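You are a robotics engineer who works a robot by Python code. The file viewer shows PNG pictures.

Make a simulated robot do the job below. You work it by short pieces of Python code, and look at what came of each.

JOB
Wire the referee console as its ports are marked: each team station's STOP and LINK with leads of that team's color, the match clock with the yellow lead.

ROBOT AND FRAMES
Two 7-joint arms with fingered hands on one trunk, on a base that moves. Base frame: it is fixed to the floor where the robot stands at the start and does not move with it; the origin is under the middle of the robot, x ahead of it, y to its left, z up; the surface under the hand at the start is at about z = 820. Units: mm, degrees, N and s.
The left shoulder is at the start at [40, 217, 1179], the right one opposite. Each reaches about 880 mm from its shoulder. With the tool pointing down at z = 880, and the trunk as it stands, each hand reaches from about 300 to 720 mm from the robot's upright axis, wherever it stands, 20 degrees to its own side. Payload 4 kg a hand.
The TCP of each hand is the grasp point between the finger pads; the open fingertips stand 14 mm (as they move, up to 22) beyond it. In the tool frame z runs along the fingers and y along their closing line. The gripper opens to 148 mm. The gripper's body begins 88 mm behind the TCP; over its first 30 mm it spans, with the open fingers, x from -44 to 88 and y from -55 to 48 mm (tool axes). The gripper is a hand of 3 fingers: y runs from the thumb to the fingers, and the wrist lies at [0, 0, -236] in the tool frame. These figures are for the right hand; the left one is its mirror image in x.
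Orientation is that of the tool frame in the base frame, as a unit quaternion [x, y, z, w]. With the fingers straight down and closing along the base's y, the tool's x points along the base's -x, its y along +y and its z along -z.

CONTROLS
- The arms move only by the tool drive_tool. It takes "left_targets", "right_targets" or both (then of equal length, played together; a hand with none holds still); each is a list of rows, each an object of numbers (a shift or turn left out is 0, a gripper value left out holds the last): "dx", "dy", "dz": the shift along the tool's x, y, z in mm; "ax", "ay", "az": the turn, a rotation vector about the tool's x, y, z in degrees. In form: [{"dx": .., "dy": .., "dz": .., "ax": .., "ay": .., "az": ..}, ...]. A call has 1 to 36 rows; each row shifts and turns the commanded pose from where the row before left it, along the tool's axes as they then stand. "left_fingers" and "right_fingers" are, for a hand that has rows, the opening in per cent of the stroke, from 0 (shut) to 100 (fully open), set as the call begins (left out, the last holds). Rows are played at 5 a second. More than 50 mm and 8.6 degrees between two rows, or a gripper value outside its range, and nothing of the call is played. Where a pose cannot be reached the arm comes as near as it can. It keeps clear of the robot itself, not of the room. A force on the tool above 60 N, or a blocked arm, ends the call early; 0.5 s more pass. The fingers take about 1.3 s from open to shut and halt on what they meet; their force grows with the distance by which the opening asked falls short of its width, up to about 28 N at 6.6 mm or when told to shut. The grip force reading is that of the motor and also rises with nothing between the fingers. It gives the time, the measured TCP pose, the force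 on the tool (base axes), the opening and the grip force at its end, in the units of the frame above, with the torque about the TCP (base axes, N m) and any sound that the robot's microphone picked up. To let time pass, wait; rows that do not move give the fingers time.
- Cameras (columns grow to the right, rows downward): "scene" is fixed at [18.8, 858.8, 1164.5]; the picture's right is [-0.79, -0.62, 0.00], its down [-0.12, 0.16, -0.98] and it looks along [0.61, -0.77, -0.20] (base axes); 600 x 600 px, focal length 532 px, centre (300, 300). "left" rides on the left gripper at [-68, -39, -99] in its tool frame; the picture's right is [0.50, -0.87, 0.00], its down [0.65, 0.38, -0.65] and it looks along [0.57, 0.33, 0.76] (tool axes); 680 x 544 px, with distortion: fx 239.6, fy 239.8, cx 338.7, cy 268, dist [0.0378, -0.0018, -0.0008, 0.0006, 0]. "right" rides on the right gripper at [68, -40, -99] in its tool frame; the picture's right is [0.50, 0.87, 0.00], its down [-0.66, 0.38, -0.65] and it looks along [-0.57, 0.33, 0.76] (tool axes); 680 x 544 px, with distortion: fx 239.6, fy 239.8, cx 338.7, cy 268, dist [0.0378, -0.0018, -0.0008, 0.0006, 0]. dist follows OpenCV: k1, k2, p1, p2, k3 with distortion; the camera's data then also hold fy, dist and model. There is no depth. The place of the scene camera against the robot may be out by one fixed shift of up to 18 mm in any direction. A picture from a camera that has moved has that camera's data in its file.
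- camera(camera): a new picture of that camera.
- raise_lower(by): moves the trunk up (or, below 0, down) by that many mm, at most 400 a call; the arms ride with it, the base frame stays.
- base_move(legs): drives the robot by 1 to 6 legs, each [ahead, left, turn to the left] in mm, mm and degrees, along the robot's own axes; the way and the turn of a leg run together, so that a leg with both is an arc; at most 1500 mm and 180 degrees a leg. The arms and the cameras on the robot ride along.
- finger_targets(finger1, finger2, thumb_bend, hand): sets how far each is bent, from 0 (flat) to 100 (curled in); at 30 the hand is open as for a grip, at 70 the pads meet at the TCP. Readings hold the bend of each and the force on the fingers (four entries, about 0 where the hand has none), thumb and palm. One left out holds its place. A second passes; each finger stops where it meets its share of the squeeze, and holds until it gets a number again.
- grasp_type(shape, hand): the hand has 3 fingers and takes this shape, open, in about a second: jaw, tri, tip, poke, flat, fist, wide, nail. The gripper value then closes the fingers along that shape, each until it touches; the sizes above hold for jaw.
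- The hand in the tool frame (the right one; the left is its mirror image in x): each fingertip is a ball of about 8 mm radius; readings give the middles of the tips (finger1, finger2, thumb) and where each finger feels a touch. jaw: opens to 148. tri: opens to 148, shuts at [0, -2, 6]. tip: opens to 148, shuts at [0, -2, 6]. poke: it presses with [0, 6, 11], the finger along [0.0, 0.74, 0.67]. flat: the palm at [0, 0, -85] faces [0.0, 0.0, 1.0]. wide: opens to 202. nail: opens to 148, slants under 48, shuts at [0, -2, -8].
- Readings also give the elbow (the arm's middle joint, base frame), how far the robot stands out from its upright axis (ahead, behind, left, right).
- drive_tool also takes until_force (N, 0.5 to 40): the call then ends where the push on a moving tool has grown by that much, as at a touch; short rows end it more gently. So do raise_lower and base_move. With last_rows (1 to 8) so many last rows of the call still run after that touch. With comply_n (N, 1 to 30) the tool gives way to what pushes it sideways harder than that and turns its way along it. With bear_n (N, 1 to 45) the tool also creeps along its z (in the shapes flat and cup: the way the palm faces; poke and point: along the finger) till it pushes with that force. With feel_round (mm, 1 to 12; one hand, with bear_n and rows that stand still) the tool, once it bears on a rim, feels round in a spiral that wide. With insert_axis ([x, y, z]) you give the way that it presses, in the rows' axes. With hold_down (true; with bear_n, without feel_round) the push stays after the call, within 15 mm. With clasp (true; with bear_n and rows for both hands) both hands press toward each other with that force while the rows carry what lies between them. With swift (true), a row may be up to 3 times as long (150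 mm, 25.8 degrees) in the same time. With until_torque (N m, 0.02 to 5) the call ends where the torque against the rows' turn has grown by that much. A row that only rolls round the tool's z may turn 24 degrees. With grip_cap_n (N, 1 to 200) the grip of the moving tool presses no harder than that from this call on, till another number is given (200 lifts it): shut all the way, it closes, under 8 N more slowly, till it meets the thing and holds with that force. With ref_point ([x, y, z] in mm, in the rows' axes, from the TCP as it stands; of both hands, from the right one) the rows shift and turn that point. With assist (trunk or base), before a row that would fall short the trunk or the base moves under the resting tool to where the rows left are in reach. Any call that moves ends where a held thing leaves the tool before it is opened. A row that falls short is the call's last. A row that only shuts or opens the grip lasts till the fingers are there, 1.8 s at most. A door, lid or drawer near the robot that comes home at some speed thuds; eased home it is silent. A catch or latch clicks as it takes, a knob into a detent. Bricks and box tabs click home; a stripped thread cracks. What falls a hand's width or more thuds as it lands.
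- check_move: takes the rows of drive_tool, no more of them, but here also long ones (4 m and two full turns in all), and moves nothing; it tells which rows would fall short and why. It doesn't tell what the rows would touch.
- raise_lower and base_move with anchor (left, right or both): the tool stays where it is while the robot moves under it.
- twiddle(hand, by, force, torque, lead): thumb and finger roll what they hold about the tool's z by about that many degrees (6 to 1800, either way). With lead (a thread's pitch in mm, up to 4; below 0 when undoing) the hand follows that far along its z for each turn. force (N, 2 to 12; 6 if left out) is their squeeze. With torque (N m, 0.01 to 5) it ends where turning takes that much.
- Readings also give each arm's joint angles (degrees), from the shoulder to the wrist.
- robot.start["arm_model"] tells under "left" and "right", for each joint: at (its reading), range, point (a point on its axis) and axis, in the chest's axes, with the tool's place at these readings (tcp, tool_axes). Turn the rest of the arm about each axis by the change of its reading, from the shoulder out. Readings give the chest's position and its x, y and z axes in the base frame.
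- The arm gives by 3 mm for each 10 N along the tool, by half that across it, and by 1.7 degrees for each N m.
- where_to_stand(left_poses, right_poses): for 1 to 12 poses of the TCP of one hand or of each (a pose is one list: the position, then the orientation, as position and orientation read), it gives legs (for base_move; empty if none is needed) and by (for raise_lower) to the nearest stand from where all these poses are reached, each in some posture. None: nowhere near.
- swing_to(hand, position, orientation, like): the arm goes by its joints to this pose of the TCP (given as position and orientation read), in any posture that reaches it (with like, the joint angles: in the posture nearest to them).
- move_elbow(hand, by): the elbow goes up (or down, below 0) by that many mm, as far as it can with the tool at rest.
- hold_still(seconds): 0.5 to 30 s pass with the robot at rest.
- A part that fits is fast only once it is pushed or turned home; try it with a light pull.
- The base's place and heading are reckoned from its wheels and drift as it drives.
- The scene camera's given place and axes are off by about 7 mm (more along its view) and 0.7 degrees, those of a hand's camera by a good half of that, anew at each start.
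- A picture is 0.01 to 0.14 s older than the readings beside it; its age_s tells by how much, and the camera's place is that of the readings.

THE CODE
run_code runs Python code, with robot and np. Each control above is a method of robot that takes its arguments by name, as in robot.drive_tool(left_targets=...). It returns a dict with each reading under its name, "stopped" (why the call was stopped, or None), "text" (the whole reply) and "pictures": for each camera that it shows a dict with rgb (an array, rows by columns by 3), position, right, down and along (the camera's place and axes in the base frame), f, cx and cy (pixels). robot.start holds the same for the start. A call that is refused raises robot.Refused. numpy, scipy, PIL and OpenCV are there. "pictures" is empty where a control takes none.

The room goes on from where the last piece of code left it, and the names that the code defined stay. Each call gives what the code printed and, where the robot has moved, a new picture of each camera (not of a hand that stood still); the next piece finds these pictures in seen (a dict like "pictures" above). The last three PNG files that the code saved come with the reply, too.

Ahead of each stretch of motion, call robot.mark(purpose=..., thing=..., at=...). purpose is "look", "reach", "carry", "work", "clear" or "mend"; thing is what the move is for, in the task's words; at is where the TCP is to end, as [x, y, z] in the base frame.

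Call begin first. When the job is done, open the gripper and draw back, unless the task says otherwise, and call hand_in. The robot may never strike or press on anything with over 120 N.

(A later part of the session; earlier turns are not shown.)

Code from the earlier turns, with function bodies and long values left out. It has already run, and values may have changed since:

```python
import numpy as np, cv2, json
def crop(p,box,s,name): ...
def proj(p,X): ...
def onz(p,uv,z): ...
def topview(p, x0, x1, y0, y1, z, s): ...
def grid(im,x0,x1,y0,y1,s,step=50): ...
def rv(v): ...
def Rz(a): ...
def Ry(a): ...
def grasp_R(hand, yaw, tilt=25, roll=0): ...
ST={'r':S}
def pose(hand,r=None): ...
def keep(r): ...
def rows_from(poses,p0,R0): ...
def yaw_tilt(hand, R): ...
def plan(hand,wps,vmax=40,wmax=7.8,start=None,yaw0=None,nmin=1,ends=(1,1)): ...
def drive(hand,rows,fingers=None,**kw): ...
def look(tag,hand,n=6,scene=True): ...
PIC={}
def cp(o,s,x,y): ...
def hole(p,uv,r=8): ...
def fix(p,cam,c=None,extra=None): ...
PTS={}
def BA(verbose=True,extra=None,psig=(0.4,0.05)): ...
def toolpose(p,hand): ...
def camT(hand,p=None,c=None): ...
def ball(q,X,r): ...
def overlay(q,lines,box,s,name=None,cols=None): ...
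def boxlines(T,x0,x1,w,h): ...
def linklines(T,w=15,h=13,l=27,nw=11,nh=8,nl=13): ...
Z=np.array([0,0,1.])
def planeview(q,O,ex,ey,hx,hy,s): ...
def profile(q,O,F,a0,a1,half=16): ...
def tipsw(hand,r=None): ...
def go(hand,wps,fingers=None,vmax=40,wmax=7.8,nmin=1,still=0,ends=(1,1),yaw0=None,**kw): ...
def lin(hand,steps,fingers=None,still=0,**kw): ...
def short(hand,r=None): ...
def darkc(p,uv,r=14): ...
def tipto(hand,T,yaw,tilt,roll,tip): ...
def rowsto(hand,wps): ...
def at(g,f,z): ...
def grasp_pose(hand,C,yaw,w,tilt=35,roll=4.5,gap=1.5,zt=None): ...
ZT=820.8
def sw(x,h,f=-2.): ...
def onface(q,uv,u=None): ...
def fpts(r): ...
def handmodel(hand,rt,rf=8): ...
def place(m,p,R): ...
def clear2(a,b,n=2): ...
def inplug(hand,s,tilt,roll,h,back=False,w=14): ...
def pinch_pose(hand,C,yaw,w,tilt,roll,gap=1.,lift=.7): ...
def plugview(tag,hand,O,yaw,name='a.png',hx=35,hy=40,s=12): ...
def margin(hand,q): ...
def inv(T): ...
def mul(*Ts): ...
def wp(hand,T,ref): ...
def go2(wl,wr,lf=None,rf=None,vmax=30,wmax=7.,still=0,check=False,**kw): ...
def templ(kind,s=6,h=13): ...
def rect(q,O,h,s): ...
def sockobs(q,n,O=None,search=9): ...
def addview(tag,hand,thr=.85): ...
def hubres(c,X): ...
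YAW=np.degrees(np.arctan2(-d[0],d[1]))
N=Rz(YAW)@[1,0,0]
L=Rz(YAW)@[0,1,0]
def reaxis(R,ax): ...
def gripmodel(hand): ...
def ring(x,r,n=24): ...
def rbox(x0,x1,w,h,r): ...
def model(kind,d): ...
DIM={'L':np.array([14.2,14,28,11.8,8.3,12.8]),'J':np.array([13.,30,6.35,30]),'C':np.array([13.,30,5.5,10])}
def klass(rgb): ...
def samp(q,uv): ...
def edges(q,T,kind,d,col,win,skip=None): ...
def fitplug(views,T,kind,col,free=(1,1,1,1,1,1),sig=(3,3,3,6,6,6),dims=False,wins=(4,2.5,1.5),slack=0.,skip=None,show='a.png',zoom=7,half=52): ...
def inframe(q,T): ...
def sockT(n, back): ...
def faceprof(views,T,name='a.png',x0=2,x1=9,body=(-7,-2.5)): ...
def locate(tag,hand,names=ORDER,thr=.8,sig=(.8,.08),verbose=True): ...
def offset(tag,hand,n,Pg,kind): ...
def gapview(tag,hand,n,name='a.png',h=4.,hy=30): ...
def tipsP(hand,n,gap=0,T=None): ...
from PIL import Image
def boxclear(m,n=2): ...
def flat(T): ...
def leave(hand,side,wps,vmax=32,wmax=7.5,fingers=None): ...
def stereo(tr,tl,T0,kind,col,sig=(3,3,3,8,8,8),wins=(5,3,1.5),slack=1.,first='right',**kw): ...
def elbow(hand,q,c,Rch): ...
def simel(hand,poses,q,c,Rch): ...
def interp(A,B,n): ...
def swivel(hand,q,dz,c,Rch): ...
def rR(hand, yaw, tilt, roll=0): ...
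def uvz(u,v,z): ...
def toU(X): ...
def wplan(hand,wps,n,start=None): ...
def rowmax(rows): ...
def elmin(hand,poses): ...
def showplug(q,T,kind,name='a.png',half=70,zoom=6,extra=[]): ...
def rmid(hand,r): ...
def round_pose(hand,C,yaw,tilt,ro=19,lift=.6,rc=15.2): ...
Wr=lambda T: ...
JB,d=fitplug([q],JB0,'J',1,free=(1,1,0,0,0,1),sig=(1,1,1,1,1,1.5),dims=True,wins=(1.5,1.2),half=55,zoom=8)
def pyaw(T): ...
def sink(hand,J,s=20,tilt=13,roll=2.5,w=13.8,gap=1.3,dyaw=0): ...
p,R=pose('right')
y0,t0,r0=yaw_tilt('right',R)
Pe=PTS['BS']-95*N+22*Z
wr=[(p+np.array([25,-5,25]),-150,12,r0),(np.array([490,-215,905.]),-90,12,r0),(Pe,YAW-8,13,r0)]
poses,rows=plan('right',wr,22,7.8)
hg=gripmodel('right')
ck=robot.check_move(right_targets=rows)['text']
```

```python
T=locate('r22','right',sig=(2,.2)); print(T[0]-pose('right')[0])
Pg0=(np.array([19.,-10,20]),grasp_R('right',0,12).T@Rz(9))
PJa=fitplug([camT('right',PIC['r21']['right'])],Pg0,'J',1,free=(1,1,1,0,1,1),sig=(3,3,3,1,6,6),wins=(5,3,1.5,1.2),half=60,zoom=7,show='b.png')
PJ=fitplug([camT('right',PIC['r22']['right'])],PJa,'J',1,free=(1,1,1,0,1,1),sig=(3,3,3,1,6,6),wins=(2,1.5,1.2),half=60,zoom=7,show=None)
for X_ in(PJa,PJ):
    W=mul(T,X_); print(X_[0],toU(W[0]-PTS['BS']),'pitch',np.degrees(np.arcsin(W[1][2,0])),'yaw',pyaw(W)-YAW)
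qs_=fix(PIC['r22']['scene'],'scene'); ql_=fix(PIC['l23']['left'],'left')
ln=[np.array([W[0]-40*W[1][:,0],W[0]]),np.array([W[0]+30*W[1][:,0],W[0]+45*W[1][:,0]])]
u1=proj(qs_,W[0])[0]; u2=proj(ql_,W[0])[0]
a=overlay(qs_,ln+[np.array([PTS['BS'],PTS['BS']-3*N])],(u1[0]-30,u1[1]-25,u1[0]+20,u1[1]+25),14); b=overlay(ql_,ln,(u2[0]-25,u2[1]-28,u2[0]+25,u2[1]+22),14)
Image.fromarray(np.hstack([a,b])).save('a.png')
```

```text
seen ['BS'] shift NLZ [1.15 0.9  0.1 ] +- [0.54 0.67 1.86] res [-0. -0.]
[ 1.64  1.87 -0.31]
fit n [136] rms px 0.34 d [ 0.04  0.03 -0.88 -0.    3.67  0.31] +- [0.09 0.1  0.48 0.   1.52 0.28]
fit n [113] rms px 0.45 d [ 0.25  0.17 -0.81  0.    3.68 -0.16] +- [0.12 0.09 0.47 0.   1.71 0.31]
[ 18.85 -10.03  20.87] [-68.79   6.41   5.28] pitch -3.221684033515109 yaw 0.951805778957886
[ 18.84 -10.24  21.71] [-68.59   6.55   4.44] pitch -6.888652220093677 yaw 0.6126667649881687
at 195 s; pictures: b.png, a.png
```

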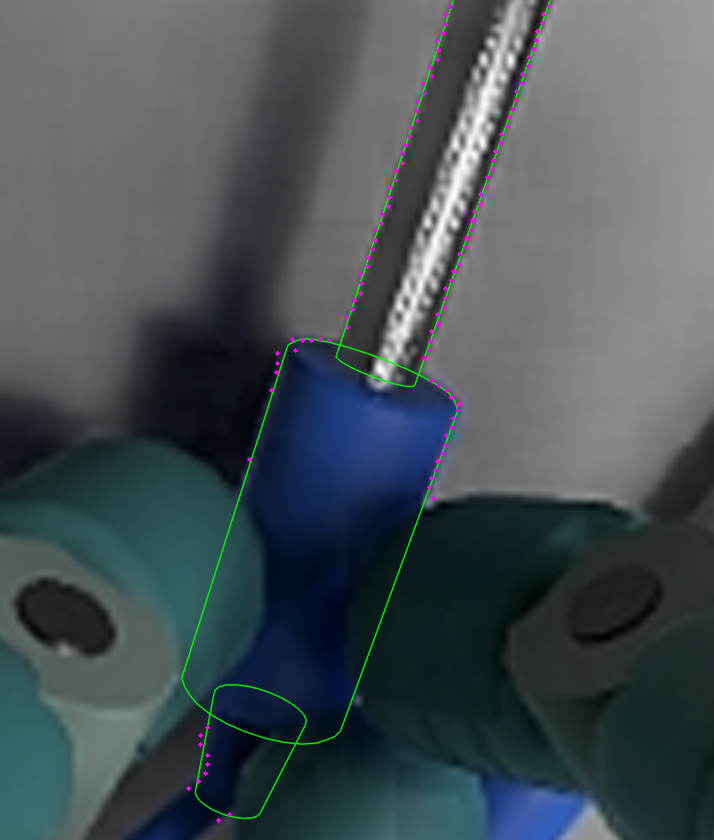

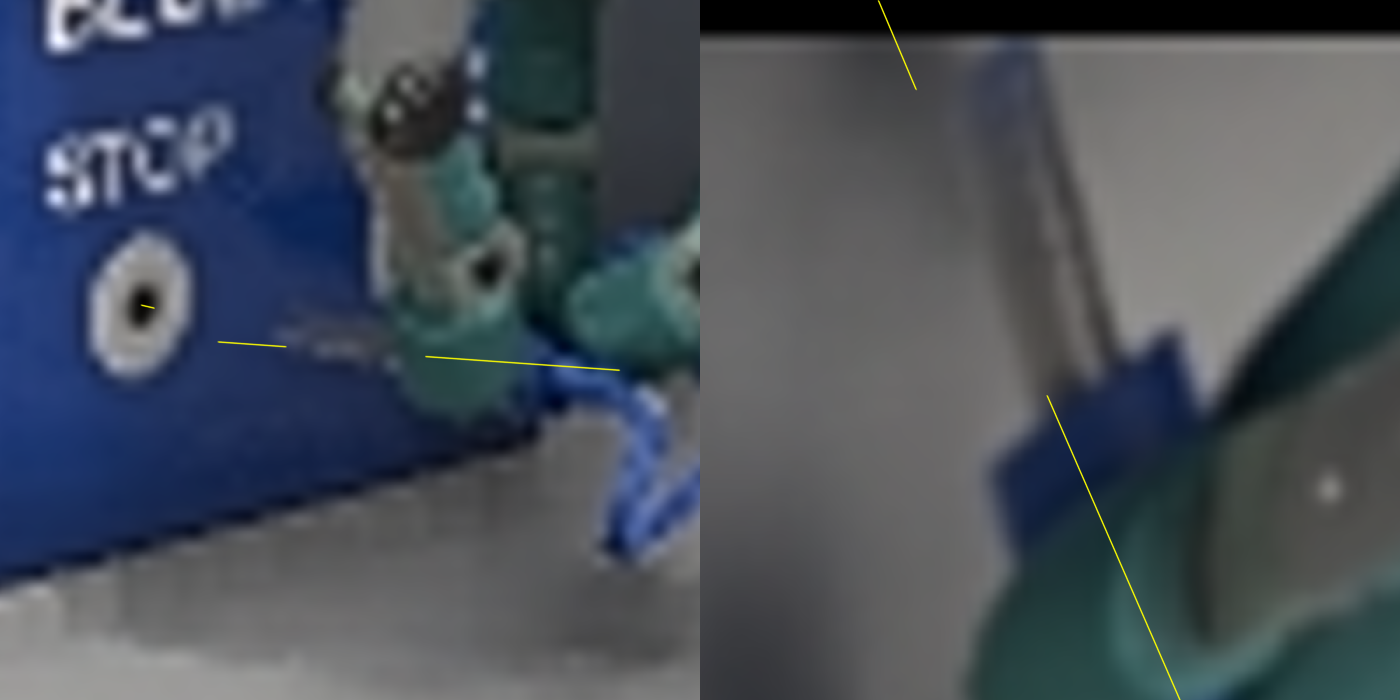

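```python
Tl=locate('l23','left',sig=(2,.2)); ql_=inframe(camT('left',PIC['l23']['left']),inv(Tl)); qr_=inframe(camT('right',PIC['r22']['right']),inv(T))
W0=mul(T,(PJa[0]+[0,0,-1],PJa[1]@Ry(-3)))
Wj=fitplug([qr_,ql_],W0,'J',1,free=(1,1,1,0,1,1),sig=(3,3,3,1,6,6),wins=(3,2,1.5,1.2),half=70,zoom=5,slack=.8)
PJ=mul(inv(T),Wj); print(PJ[0],toU(Wj[0]-PTS['BS']),'pitch',np.degrees(np.arcsin(Wj[1][2,0])),'yaw',pyaw(Wj)-YAW)
ln=[np.array([Wj[0]-40*Wj[1][:,0],Wj[0]]),np.array([Wj[0]+30*Wj[1][:,0],Wj[0]+45*Wj[1][:,0]])]
overlay(qs_,ln+[np.array([PTS['BS'],PTS['BS']-3*N])],(u1[0]-30,u1[1]-25,u1[0]+20,u1[1]+25),14,'b.png');
```

```text
seen ['RS', 'cRS', 'cRL', 'cC'] shift NLZ [ 1.75  0.46 -1.18] +- [0.52 0.58 0.66] res [ 0.   0.   0.  -0.  -0.1 -0.1 -0.   0. ]
fit n [114, 50] rms px 0.45 d [ 0.21  0.22 -1.37 -0.    0.75  0.83] +- [0.09 0.08 0.47 0.   0.31 0.15] shift [[-0.19 -0.02  0.34]]
[ 18.72 -10.28  21.24] [-68.81   6.65   4.87] pitch -1.0160739959754685 yaw 1.8835971775036553
at 195 s; pictures: a.png, b.png
```

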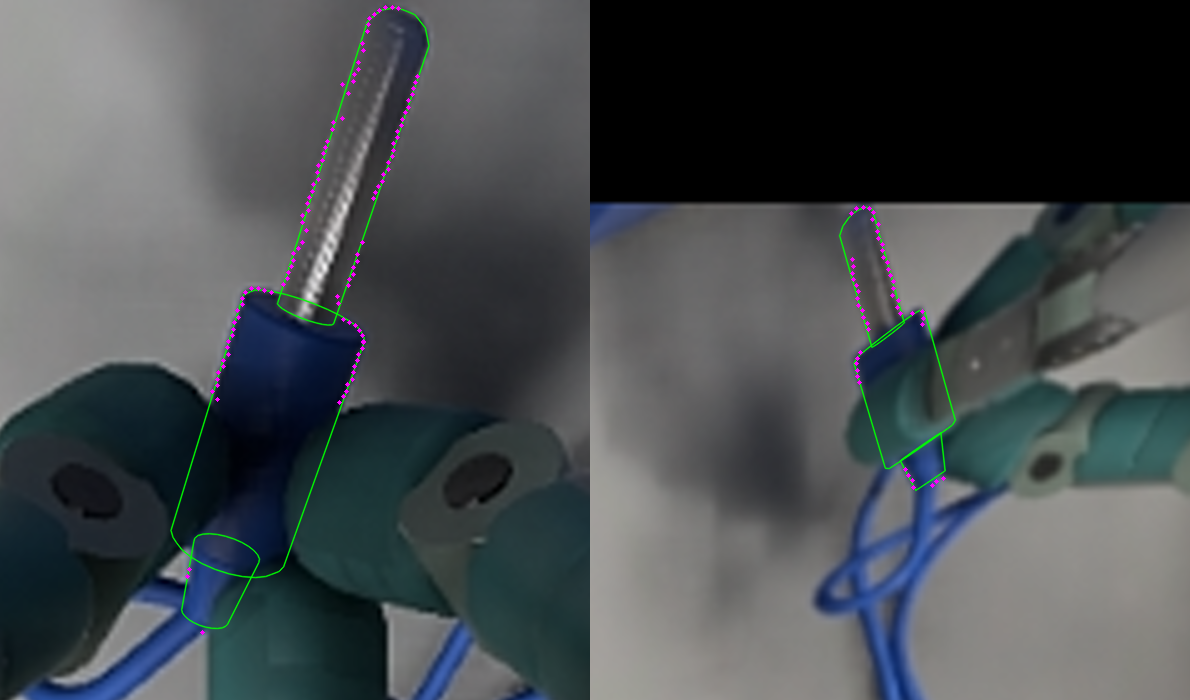

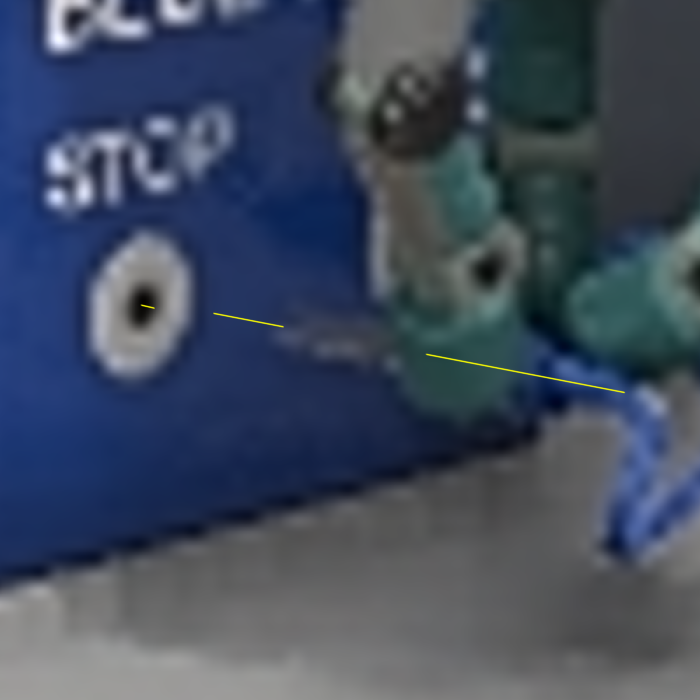

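```python
def aim(hand,Pg,n,gap,pitch=0,Tnow=None):
    """tool pose that puts the plug's axis on the socket's, body front 'gap' before it, with the least turn from now"""
    p,R=Tnow or pose(hand); a=R@Pg[1][:,0]; b=Rz(YAW)@Ry(-pitch)@[1,0,0]; k=np.cross(a,b); R2=rv(k/np.linalg.norm(k)*np.arctan2(np.linalg.norm(k),a@b))@R
    return (PTS[n]-gap*b-R2@Pg[0],R2)
for g_ in(34,20,16,14,12): print(g_,boxclear(place(hg,*aim('right',PJ,'BS',g_,1.)),3))
dT=T[0]-pose('right')[0]
Tt=aim('right',PJ,'BS',29.8+4,1.); p,R=pose('right')
ps=interp((p,R),(Tt[0]-dT-12*N,Tt[1]),3)+[(Tt[0]-dT-4*N,Tt[1]),(Tt[0]-dT,Tt[1])]
r=drive('right',rows_from(ps,p,R)); short('right')
look('r23','right'); e,ang,T=offset('r23','right','BS',PJ,'J')
def holeview(tag,hand,n,Pg,kind,T,name='a.png',half=75,zoom=6):
    Ts=mul(inv(T),sockT(n,0)); q=camT(hand,PIC[tag][hand]); a=np.linspace(0,2*np.pi,24)
    ex=[Ts[0]+np.c_[0*a,rr_*np.cos(a),rr_*np.sin(a)]@Ts[1].T for rr_ in(3.6,12)]
    c_=Pg[0]+Pg[1][:,0]*DIM[kind][-1]; ex.append(np.array([c_,c_+Pg[1][:,0]*((Ts[0]-c_)@Pg[1][:,0])]))
    return showplug(q,Pg,kind,name,half,zoom,ex)
holeview('r23','right','BS',PJ,'J',T)
def sceneview(tag,n,name='b.png',W=None,kind='J'):
    q=fix(PIC[tag]['scene'],'scene'); u1=proj(q,PTS[n])[0]; ln=[np.array([PTS[n]-3*N,PTS[n]-1*N]),np.array([PTS[n]-60*N,PTS[n]-50*N])]
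    overlay(q,ln,(u1[0]-15,u1[1]-22,u1[0]+40,u1[1]+22),16,name)
sceneview('r23','BS')
```

```text
34 [(29.8, 'blue', 'f+2'), (53.8, 'btnB', 'cam'), (76.5, 'con', 'cam')]
20 [(15.9, 'blue', 'f+2'), (45.8, 'btnB', 'cam'), (69.4, 'con', 'th2')]
16 [(11.9, 'blue', 'f+2'), (43.8, 'btnB', 'f+2'), (67.1, 'con', 'th2')]
14 [(9.9, 'blue', 'f+2'), (41.8, 'btnB', 'f+2'), (66.0, 'con', 'th2')]
12 [(7.9, 'blue', 'f+2'), (39.8, 'btnB', 'f+2'), (64.9, 'con', 'th2')]
t 196.8 stop: None | p [ 655.1 -139.6  879. ] ytr [-17.7   14.89  -2.23] F [-0.6, -0.2, -0.3] mean None T [0.01, 0.03, 0.01]
   bend [69.0, 70.0, 70.0] ff [6.6, 6.3, 0.0, 0.1, 12.3, 0.1] grip 12.9 tips [[8.3, 2.5, 7.6], [-7.0, 3.5, 6.0], [0.0, -17.8, 10.5]]
   + right_touch [[9.6, -1.7, 16.0], [-7.5, -0.7, 13.5], [0.5, -12.6, 13.6]]
   + right joints allow a turn about the tool's z of [240.0, -130.0]
   + stops so far 1
tip to port: ahead, left, up [-5.79 -1.8  -0.79] roll pitch yaw [-2.86 -1.12  0.33]
at 197 s; pictures: scene, right, a.png, b.png
```

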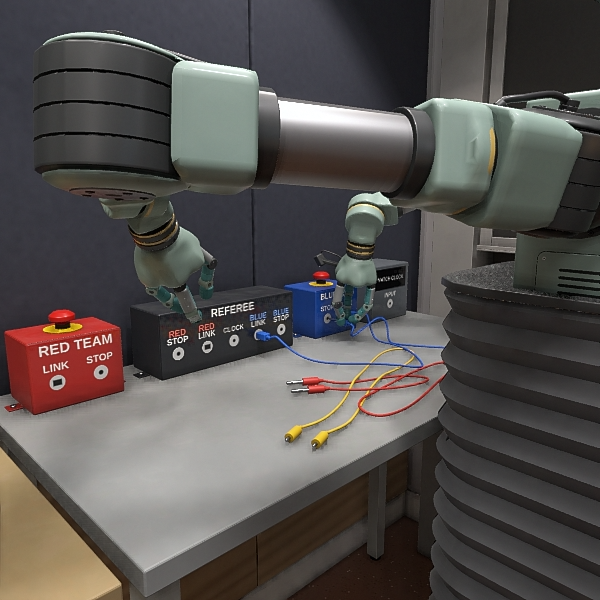

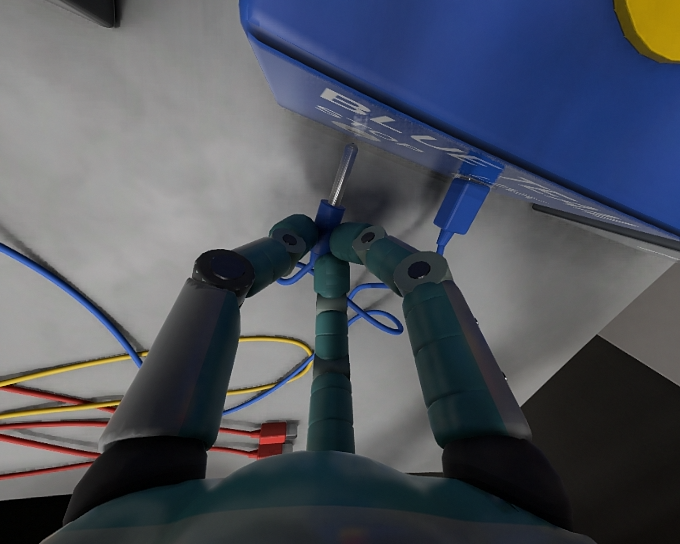

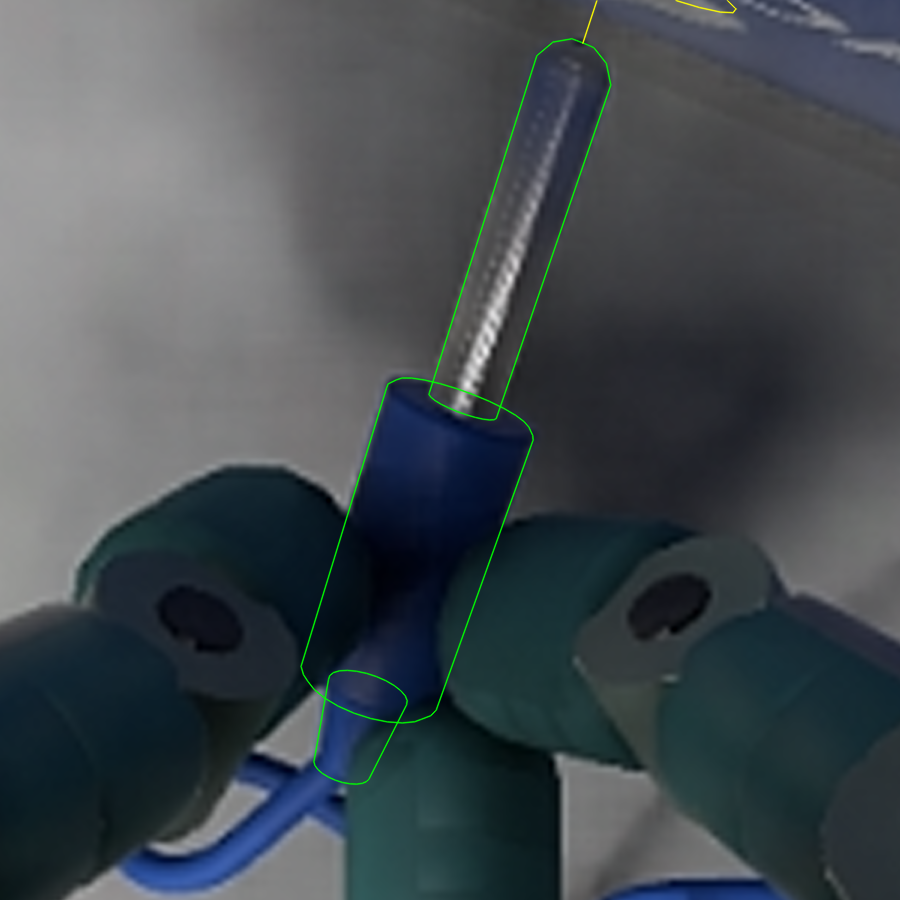

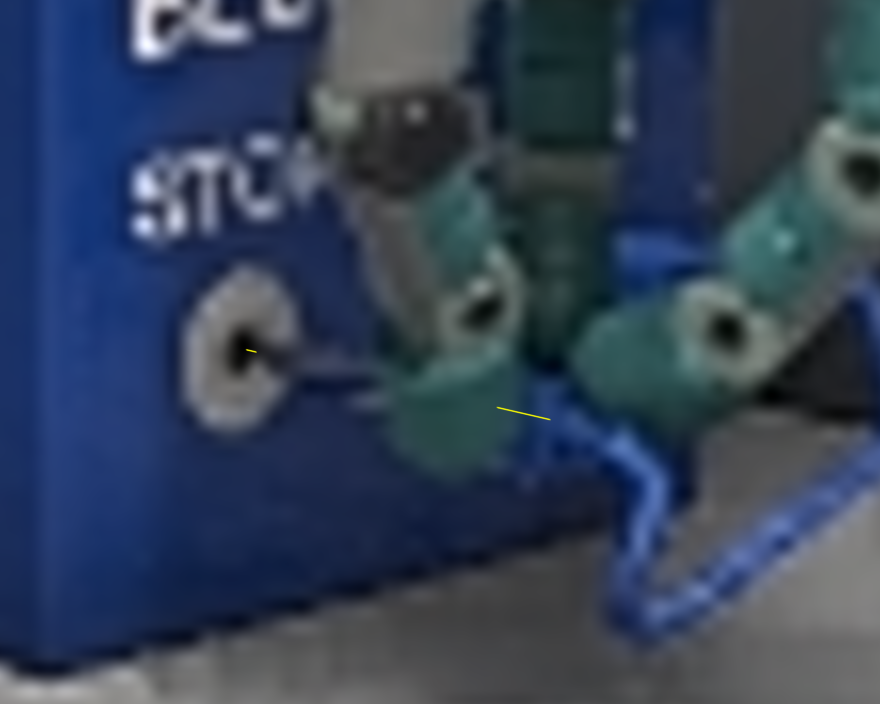

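```python
def axisview(tag,hand,n,name='a.png',hx=20,hy=26,s=16,dT=np.zeros(3)):
    q=fix(PIC[tag][hand],hand); q['position']=q['position']+dT
    im=planeview(q,PTS[n]-(hy-10)*N,-L,-N,hx,hy,s); im=np.clip((im.astype(float)-im.min())*255/(np.percentile(im,99.5)-im.min()),0,255).astype(np.uint8)
    for k in(0,-12,12): cv2.line(im,(int((hx+k)*s),int(4*s)),(int((hx+k)*s),int(6*s)),(255,0,0),1)
    cv2.line(im,(hx*s,int(30*s)),(hx*s,int(34*s)),(255,0,0),1)
    Image.fromarray(im).save(name)
axisview('r23','right','BS',dT=dT)
look('l24','left',scene=False); Tl=locate('l24','left',sig=(2,.2)); ql_=inframe(camT('left',PIC['l24']['left']),inv(Tl)); print(proj(ql_,PTS['BS']))
```

```text
seen ['RS', 'cRS', 'cRL', 'cC'] shift NLZ [ 1.71  0.5  -1.21] +- [0.52 0.58 0.66] res [ 0.   0.   0.  -0.  -0.1 -0.  -0.   0. ]
[[540.15 -30.58]]
at 197 s; pictures: a.png
```

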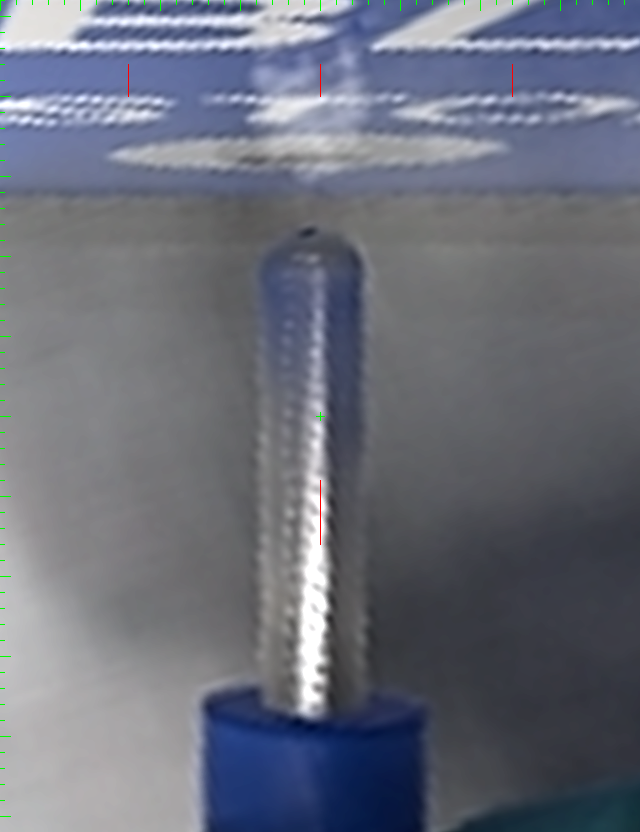

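```python
robot.mark(purpose='work',thing='first blue STOP plug',at=[float(v) for v in aim('right',PJ,'BS',0,1.)[0]])
p0=pose('right')[0]
r=lin('right',[2*N+.8*Z,2*N,2*N,2.5*N]+[3.5*N]*5,until_force=5); short('right'); print(toU(pose('right')[0]-p0))
look('r24','right'); axisview('r24','right','BS',dT=dT); sceneview('r24','BS')
```

```text
t 198.4 stop: stopped in row 6 (right hand): the held thing left the tool; the commanded pose is now the measured one | p [ 663.5 -139.9  880.1] ytr [-17.7   14.89  -2.23] F [0.0, 0.1, 0.4] mean None T [-0.02, 0.02, -0.01]
   bend [70.0, 70.0, 70.0] ff [0.0, 0.0, 0.1, 0.0, 0.0, 0.0] grip 0.1 tips [[8.0, 4.4, 5.7], [-7.4, 5.1, 6.1], [-0.6, -6.8, 7.4]]
   + right joints allow a turn about the tool's z of [240.0, -130.0]
   + stops so far 1
   + stopped in row 6 (right hand) the held thing left the tool; the commanded pose is now the measured one
[8.36 0.83 1.1 ]
at 198 s; pictures: scene, right, a.png, b.png
```

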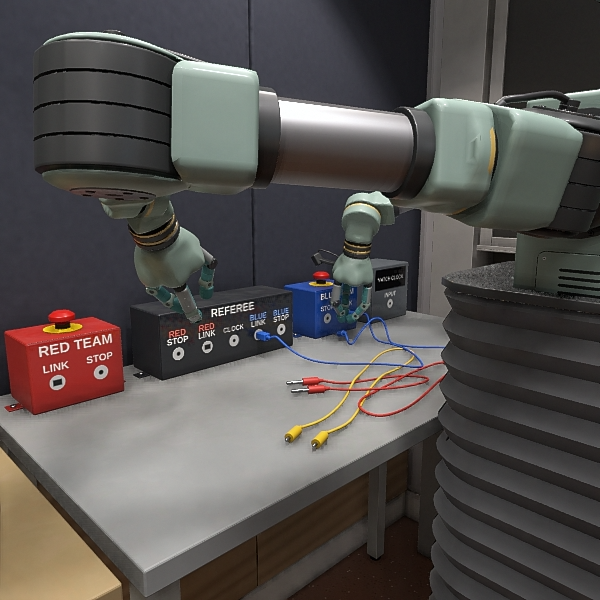

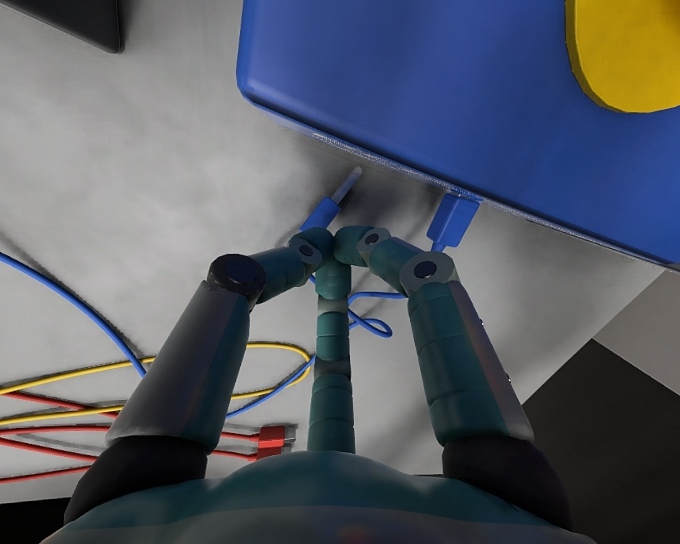

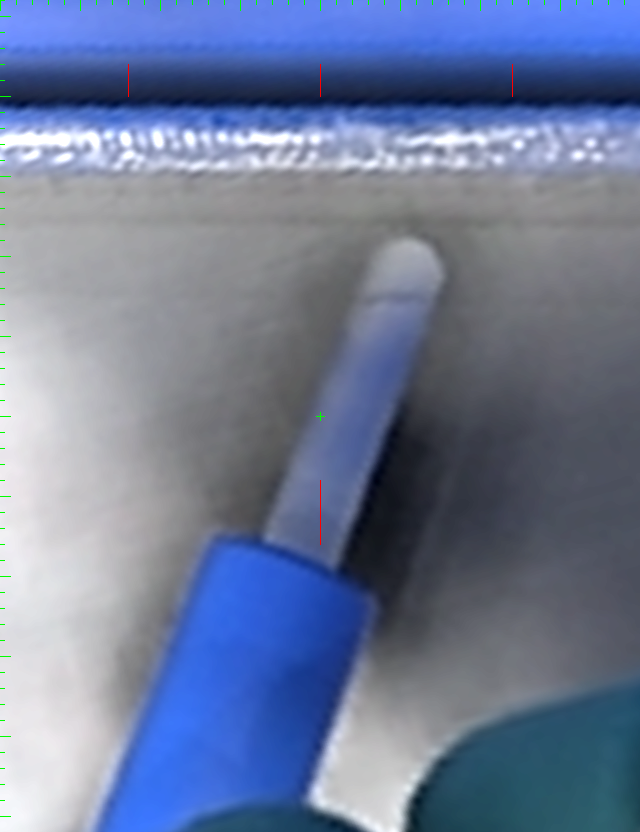

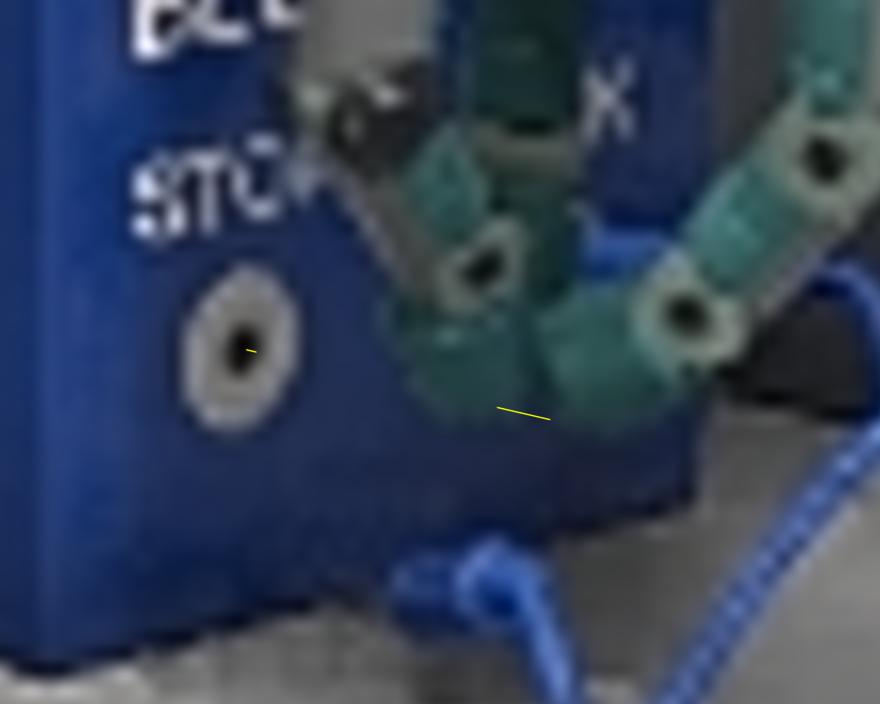

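```python
q=fix(PIC['r24']['right'],'right')
a=np.ravel(onz(q,np.array([331.,205.]),ZT+6.9)); b=np.ravel(onz(q,np.array([360.,168.]),ZT+6.9)); print(toU(a),toU(b))
yw=np.degrees(np.arctan2(*(b-a)[[1,0]])); J0=(b-29.8*(b-a)/np.linalg.norm(b-a),Rz(yw))
JB=fitplug([q],J0,'J',1,free=(1,1,0,0,0,1),sig=(3,3,1,1,1,5),wins=(3,2,1.5),half=50,zoom=8); print(toU(JB[0]),pyaw(JB))
for tilt in(12,16,20,24):
    P_,R_,ro_=pinch_pose('right',JB[0]-9.5*JB[1][:,0],pyaw(JB),13.8,tilt,2.5,gap=1.3); P_[2]-=3
    print(tilt,boxclear(place(handmodel('right',31),P_+dT,R_),2))
Image.fromarray(grid(topview(q,400,740,-300,0,ZT+4,3),400,740,-300,0,3)).save('b.png')
```

```text
[692.47 -51.08 827.7 ] [720.62 -61.69 827.7 ]
fit n [79] rms px 0.54 d [ 0.4   0.3  -0.   -0.    0.   -0.73] +- [0.13 0.05 0.   0.   0.   0.17]
[693.22 -51.03 827.7 ] -29.09509422927451
12 [(-0.2, 'blue', 'cam'), (19.7, 'btnB', 'cam')]
16 [(2.4, 'blue', 'cam'), (27.3, 'btnB', 'cam')]
20 [(7.2, 'blue', 'cam'), (35.3, 'btnB', 'cam')]
24 [(11.0, 'blue', 'cam'), (43.5, 'btnB', 'cam')]
at 198 s; pictures: a.png, b.png
```

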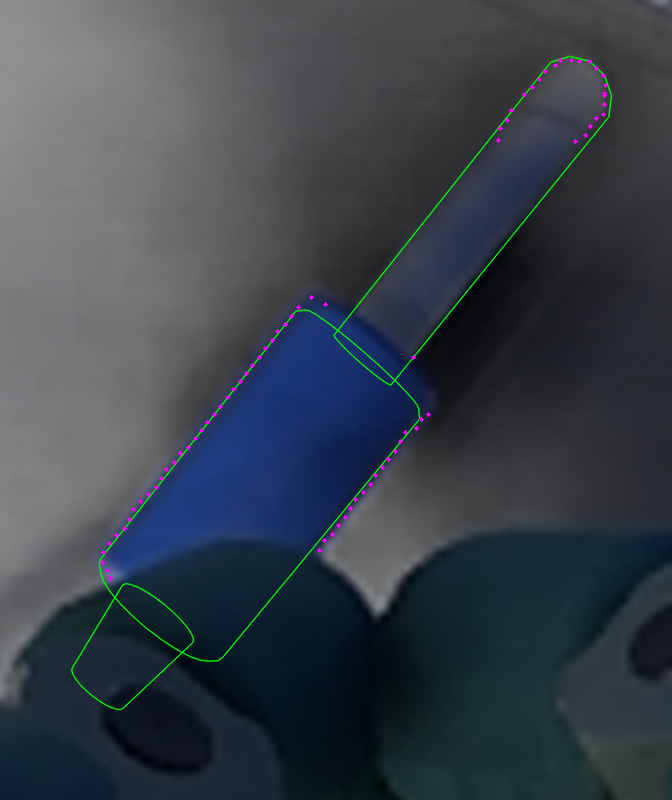

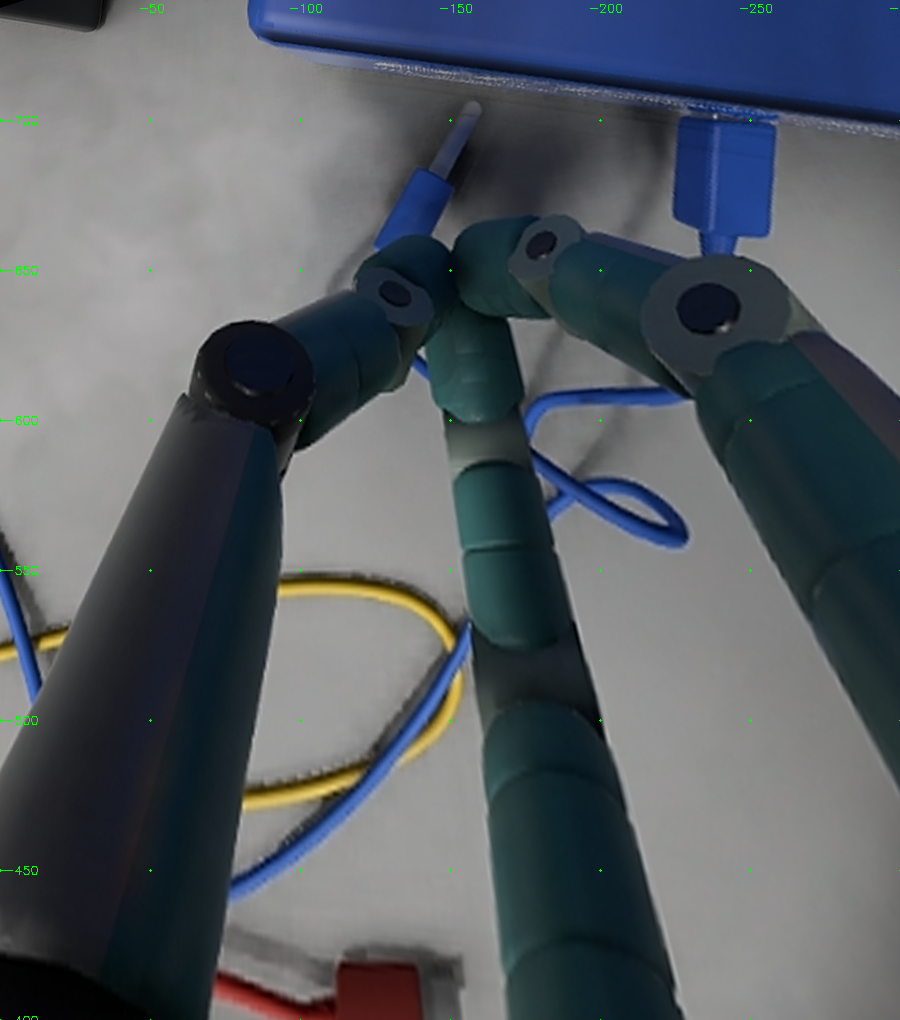

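```python
JB=(JB[0]+1.5*JB[1][:,0],JB[1])
P_,R_,ro_=pinch_pose('right',JB[0]-10.5*JB[1][:,0],pyaw(JB),13.8,23,3.5,gap=1.5)
robot.mark(purpose='mend',thing='first blue STOP plug',at=[float(v) for v in P_])
keep(robot.finger_targets(finger1=70,finger2=70,thumb_bend=58,hand='right'))
p,R=pose('right'); r=go('right',[(P_+14*Z,pyaw(JB),23,ro_)],vmax=12,wmax=6); short('right')
look('r25','right'); q=fix(PIC['r25']['right'],'right')
JB=fitplug([q],JB,'J',1,free=(1,1,1,0,1,1),sig=(3,3,1,1,3,5),wins=(4,2,1.5),half=55,zoom=8); print(toU(JB[0]),pyaw(JB),JB[1][2,0]); print(((tipsw('right')-JB[0])@JB[1]))
```

```text
t 200.9 stop: None | p [ 664.  -147.1  856.5] ytr [-29.12  23.11  -3.59] F [0.6, -1.3, 0.6] mean None T [0.0, -0.02, 0.03]
   bend [70.0, 70.0, 57.0] ff [0.0, 0.1, 0.1, 0.0, 0.0, 0.0] grip 0.1 tips [[6.7, 4.2, 6.1], [-8.5, 4.2, 6.0], [0.7, -31.3, 5.2]]
   + right joints allow a turn about the tool's z of [220.0, -160.0]
   + stops so far 1
fit n [133] rms px 0.42 d [ 1.32  2.27  4.59  0.   10.98 -2.6 ] +- [0.2  0.21 0.93 0.   2.34 0.53]
[696.67 -49.95 832.29] -31.725654542671325 -0.1903997689533519
[[ -9.81 -17.89  19.91]
 [-22.42 -18.86  11.49]
 [-16.43  17.17  14.97]]
at 201 s; pictures: scene, right, a.png
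```

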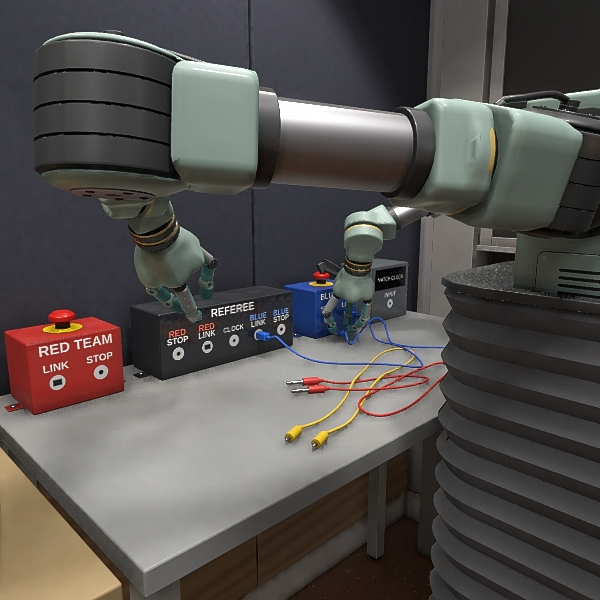

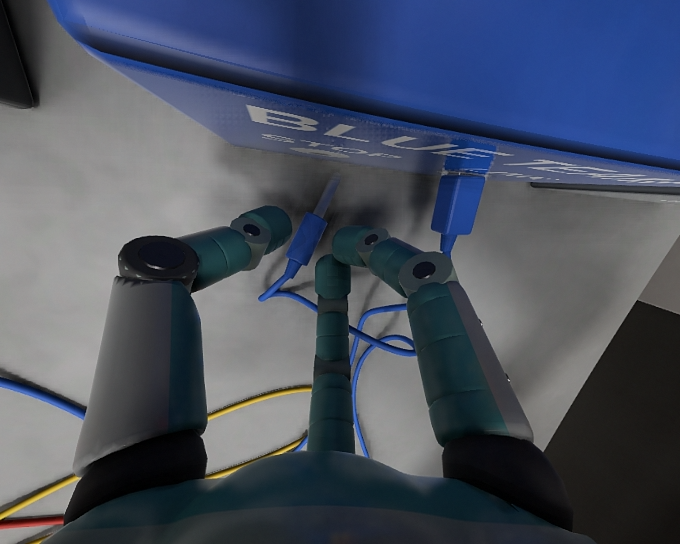

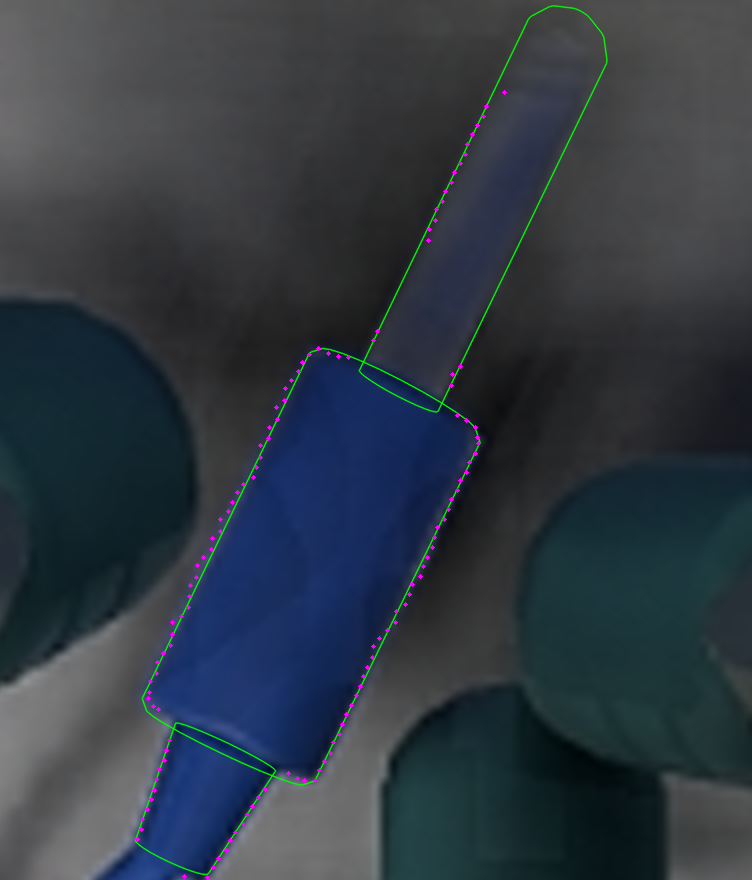

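```python
q1=fix(PIC['r25']['right'],'right'); q2=fix(PIC['r24']['right'],'right')
J0=(JB[0]+[0,0,1.5],JB[1]@Ry(8))
J1=fitplug([q1,q2],J0,'J',1,free=(1,1,1,0,1,1),sig=(3,3,4,1,10,5),wins=(4,2,1.5,1.2),half=55,zoom=7,slack=.6)
print(toU(J1[0]),pyaw(J1),np.degrees(np.arcsin(J1[1][2,0])),'tip height',(J1[0]+26.6*J1[1][:,0])[2]-ZT,'rear',(J1[0]-28.9*J1[1][:,0])[2]-ZT)
qs_=fix(PIC['r24']['scene'],'scene'); showplug(qs_,(J1[0]+dT,J1[1]),'J','b.png',half=25,zoom=18);
```

```text
fit n [136, 82] rms px 0.37 d [ 0.67 -0.4  -3.19  0.   -2.97 -1.19] +- [0.14 0.11 0.45 0.   0.73 0.19] shift [[-1.64 -0.71 -1.01]]
[696.13 -50.16 830.57] -32.990620808065046 -15.994437399900567 tip height 2.4356931940468485 rear 17.728386846074386
at 201 s; pictures: a.png, b.png
```

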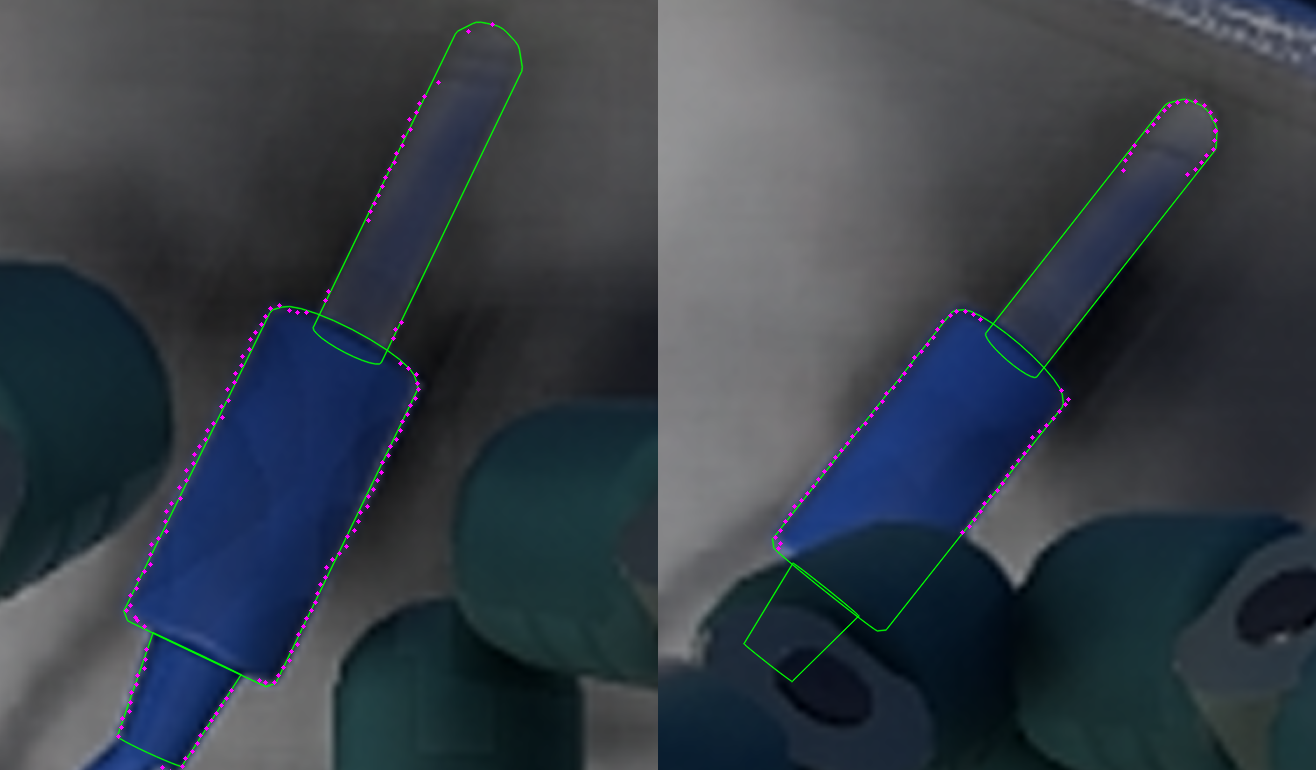

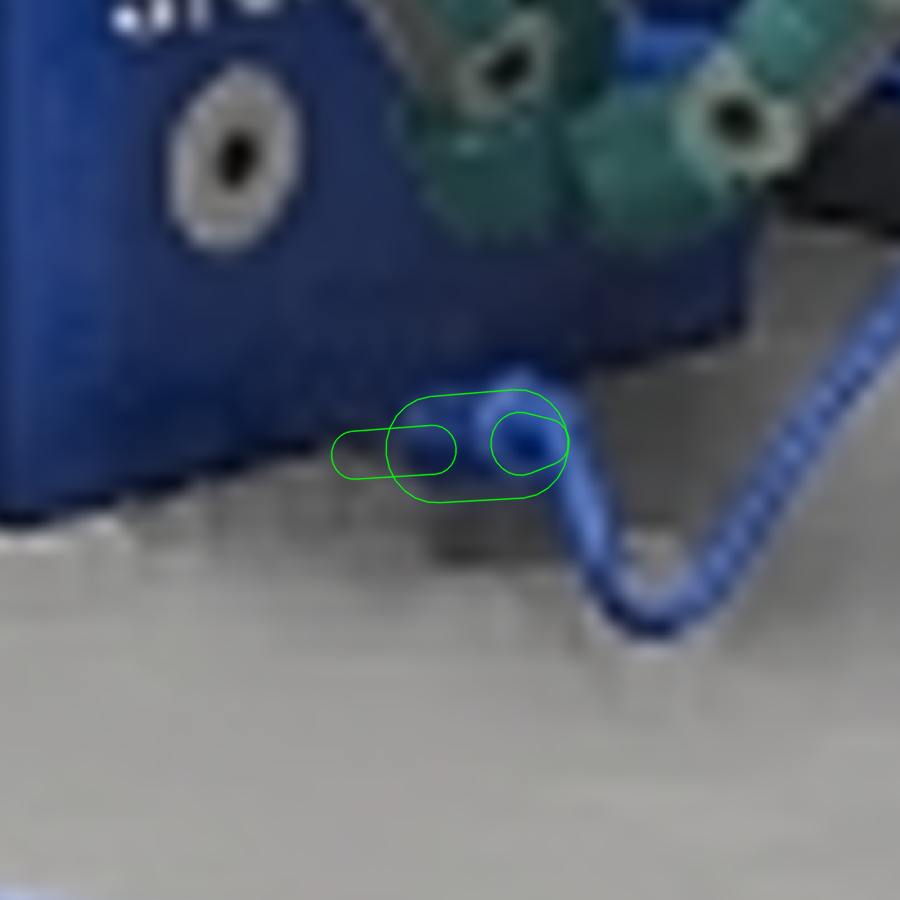

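```python
J=(J1[0]+[0,0,1.2],Rz(pyaw(J1))@Ry(17))
Tg=mul(J,inplug('right',20.5,33,0,-2.0,w=13.8)); Tg=(Tg[0]-3.3*J[1][:,1],Tg[1]); hg=handmodel('right',31)
m=place(hg,Tg[0]+dT,Tg[1]); print(boxclear(m,3),'lowest',(m[0][:,2]-m[0][:,3]).min()-ZT,yaw_tilt('right',Tg[1]))
p,R=pose('right'); ps=[((p+Tg[0])/2+[0,0,4]+.3*(Tg[0]-p)*[1,1,0],interp((p,R),Tg,3)[1][1]),(Tg[0]+5*Z,Tg[1]),Tg]
print([boxclear(place(hg,a[0]+dT,a[1]),1) for a in ps])
if boxclear(m,1)[0][0]>5:
    r=drive('right',rows_from(ps,p,R)); short('right')
    look('r26','right'); q=fix(PIC['r26']['right'],'right')
    J2=fitplug([q,q1],J,'J',1,free=(1,1,1,0,1,1),sig=(2,2,1,1,2,3),wins=(3,2,1.5),half=55,zoom=7,slack=.8)
    Tn=toolpose(PIC['r26']['right'],'right'); print((Tn[0]+np.array(ST['r']['right_fingertips'])@Tn[1].T-J2[0])@J2[1])
```

```text
[(10.4, 'blue', 'cam'), (31.9, 'btnB', 'cam'), (62.0, 'con', 'th2')] lowest 3.371119159677619 (np.float64(-32.990620808065046), np.float64(16.000000000000004), np.float64(0.0))
[[(21.9, 'blue', 'cam')], [(14.8, 'blue', 'cam')], [(10.4, 'blue', 'cam')]]
t 202.1 stop: None | p [ 658.  -140.8  840.7] ytr [-32.84  15.68   0.07] F [0.1, 0.6, 0.3] mean None T [-0.01, -0.01, -0.01]
   bend [70.0, 70.0, 57.0] ff [0.1, 0.0, 0.0, 0.0, 0.1, 0.1] grip 0.0 tips [[6.7, 4.2, 6.1], [-8.5, 4.2, 6.0], [0.7, -31.3, 5.2]]
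   + right joints allow a turn about the tool's z of [220.0, -150.0]
   + stops so far 1
fit n [123, 123] rms px 0.89 d [-0.51 -1.39 -2.54  0.   -2.82  3.86] +- [0.13 0.09 0.49 0.   0.84 0.17] shift [[2.18 1.37 0.68]]
[[-15.14 -13.71   4.22]
 [-28.32 -12.89  -3.32]
 [-18.52  22.07   1.9 ]]
at 202 s; pictures: scene, right, a.png
```

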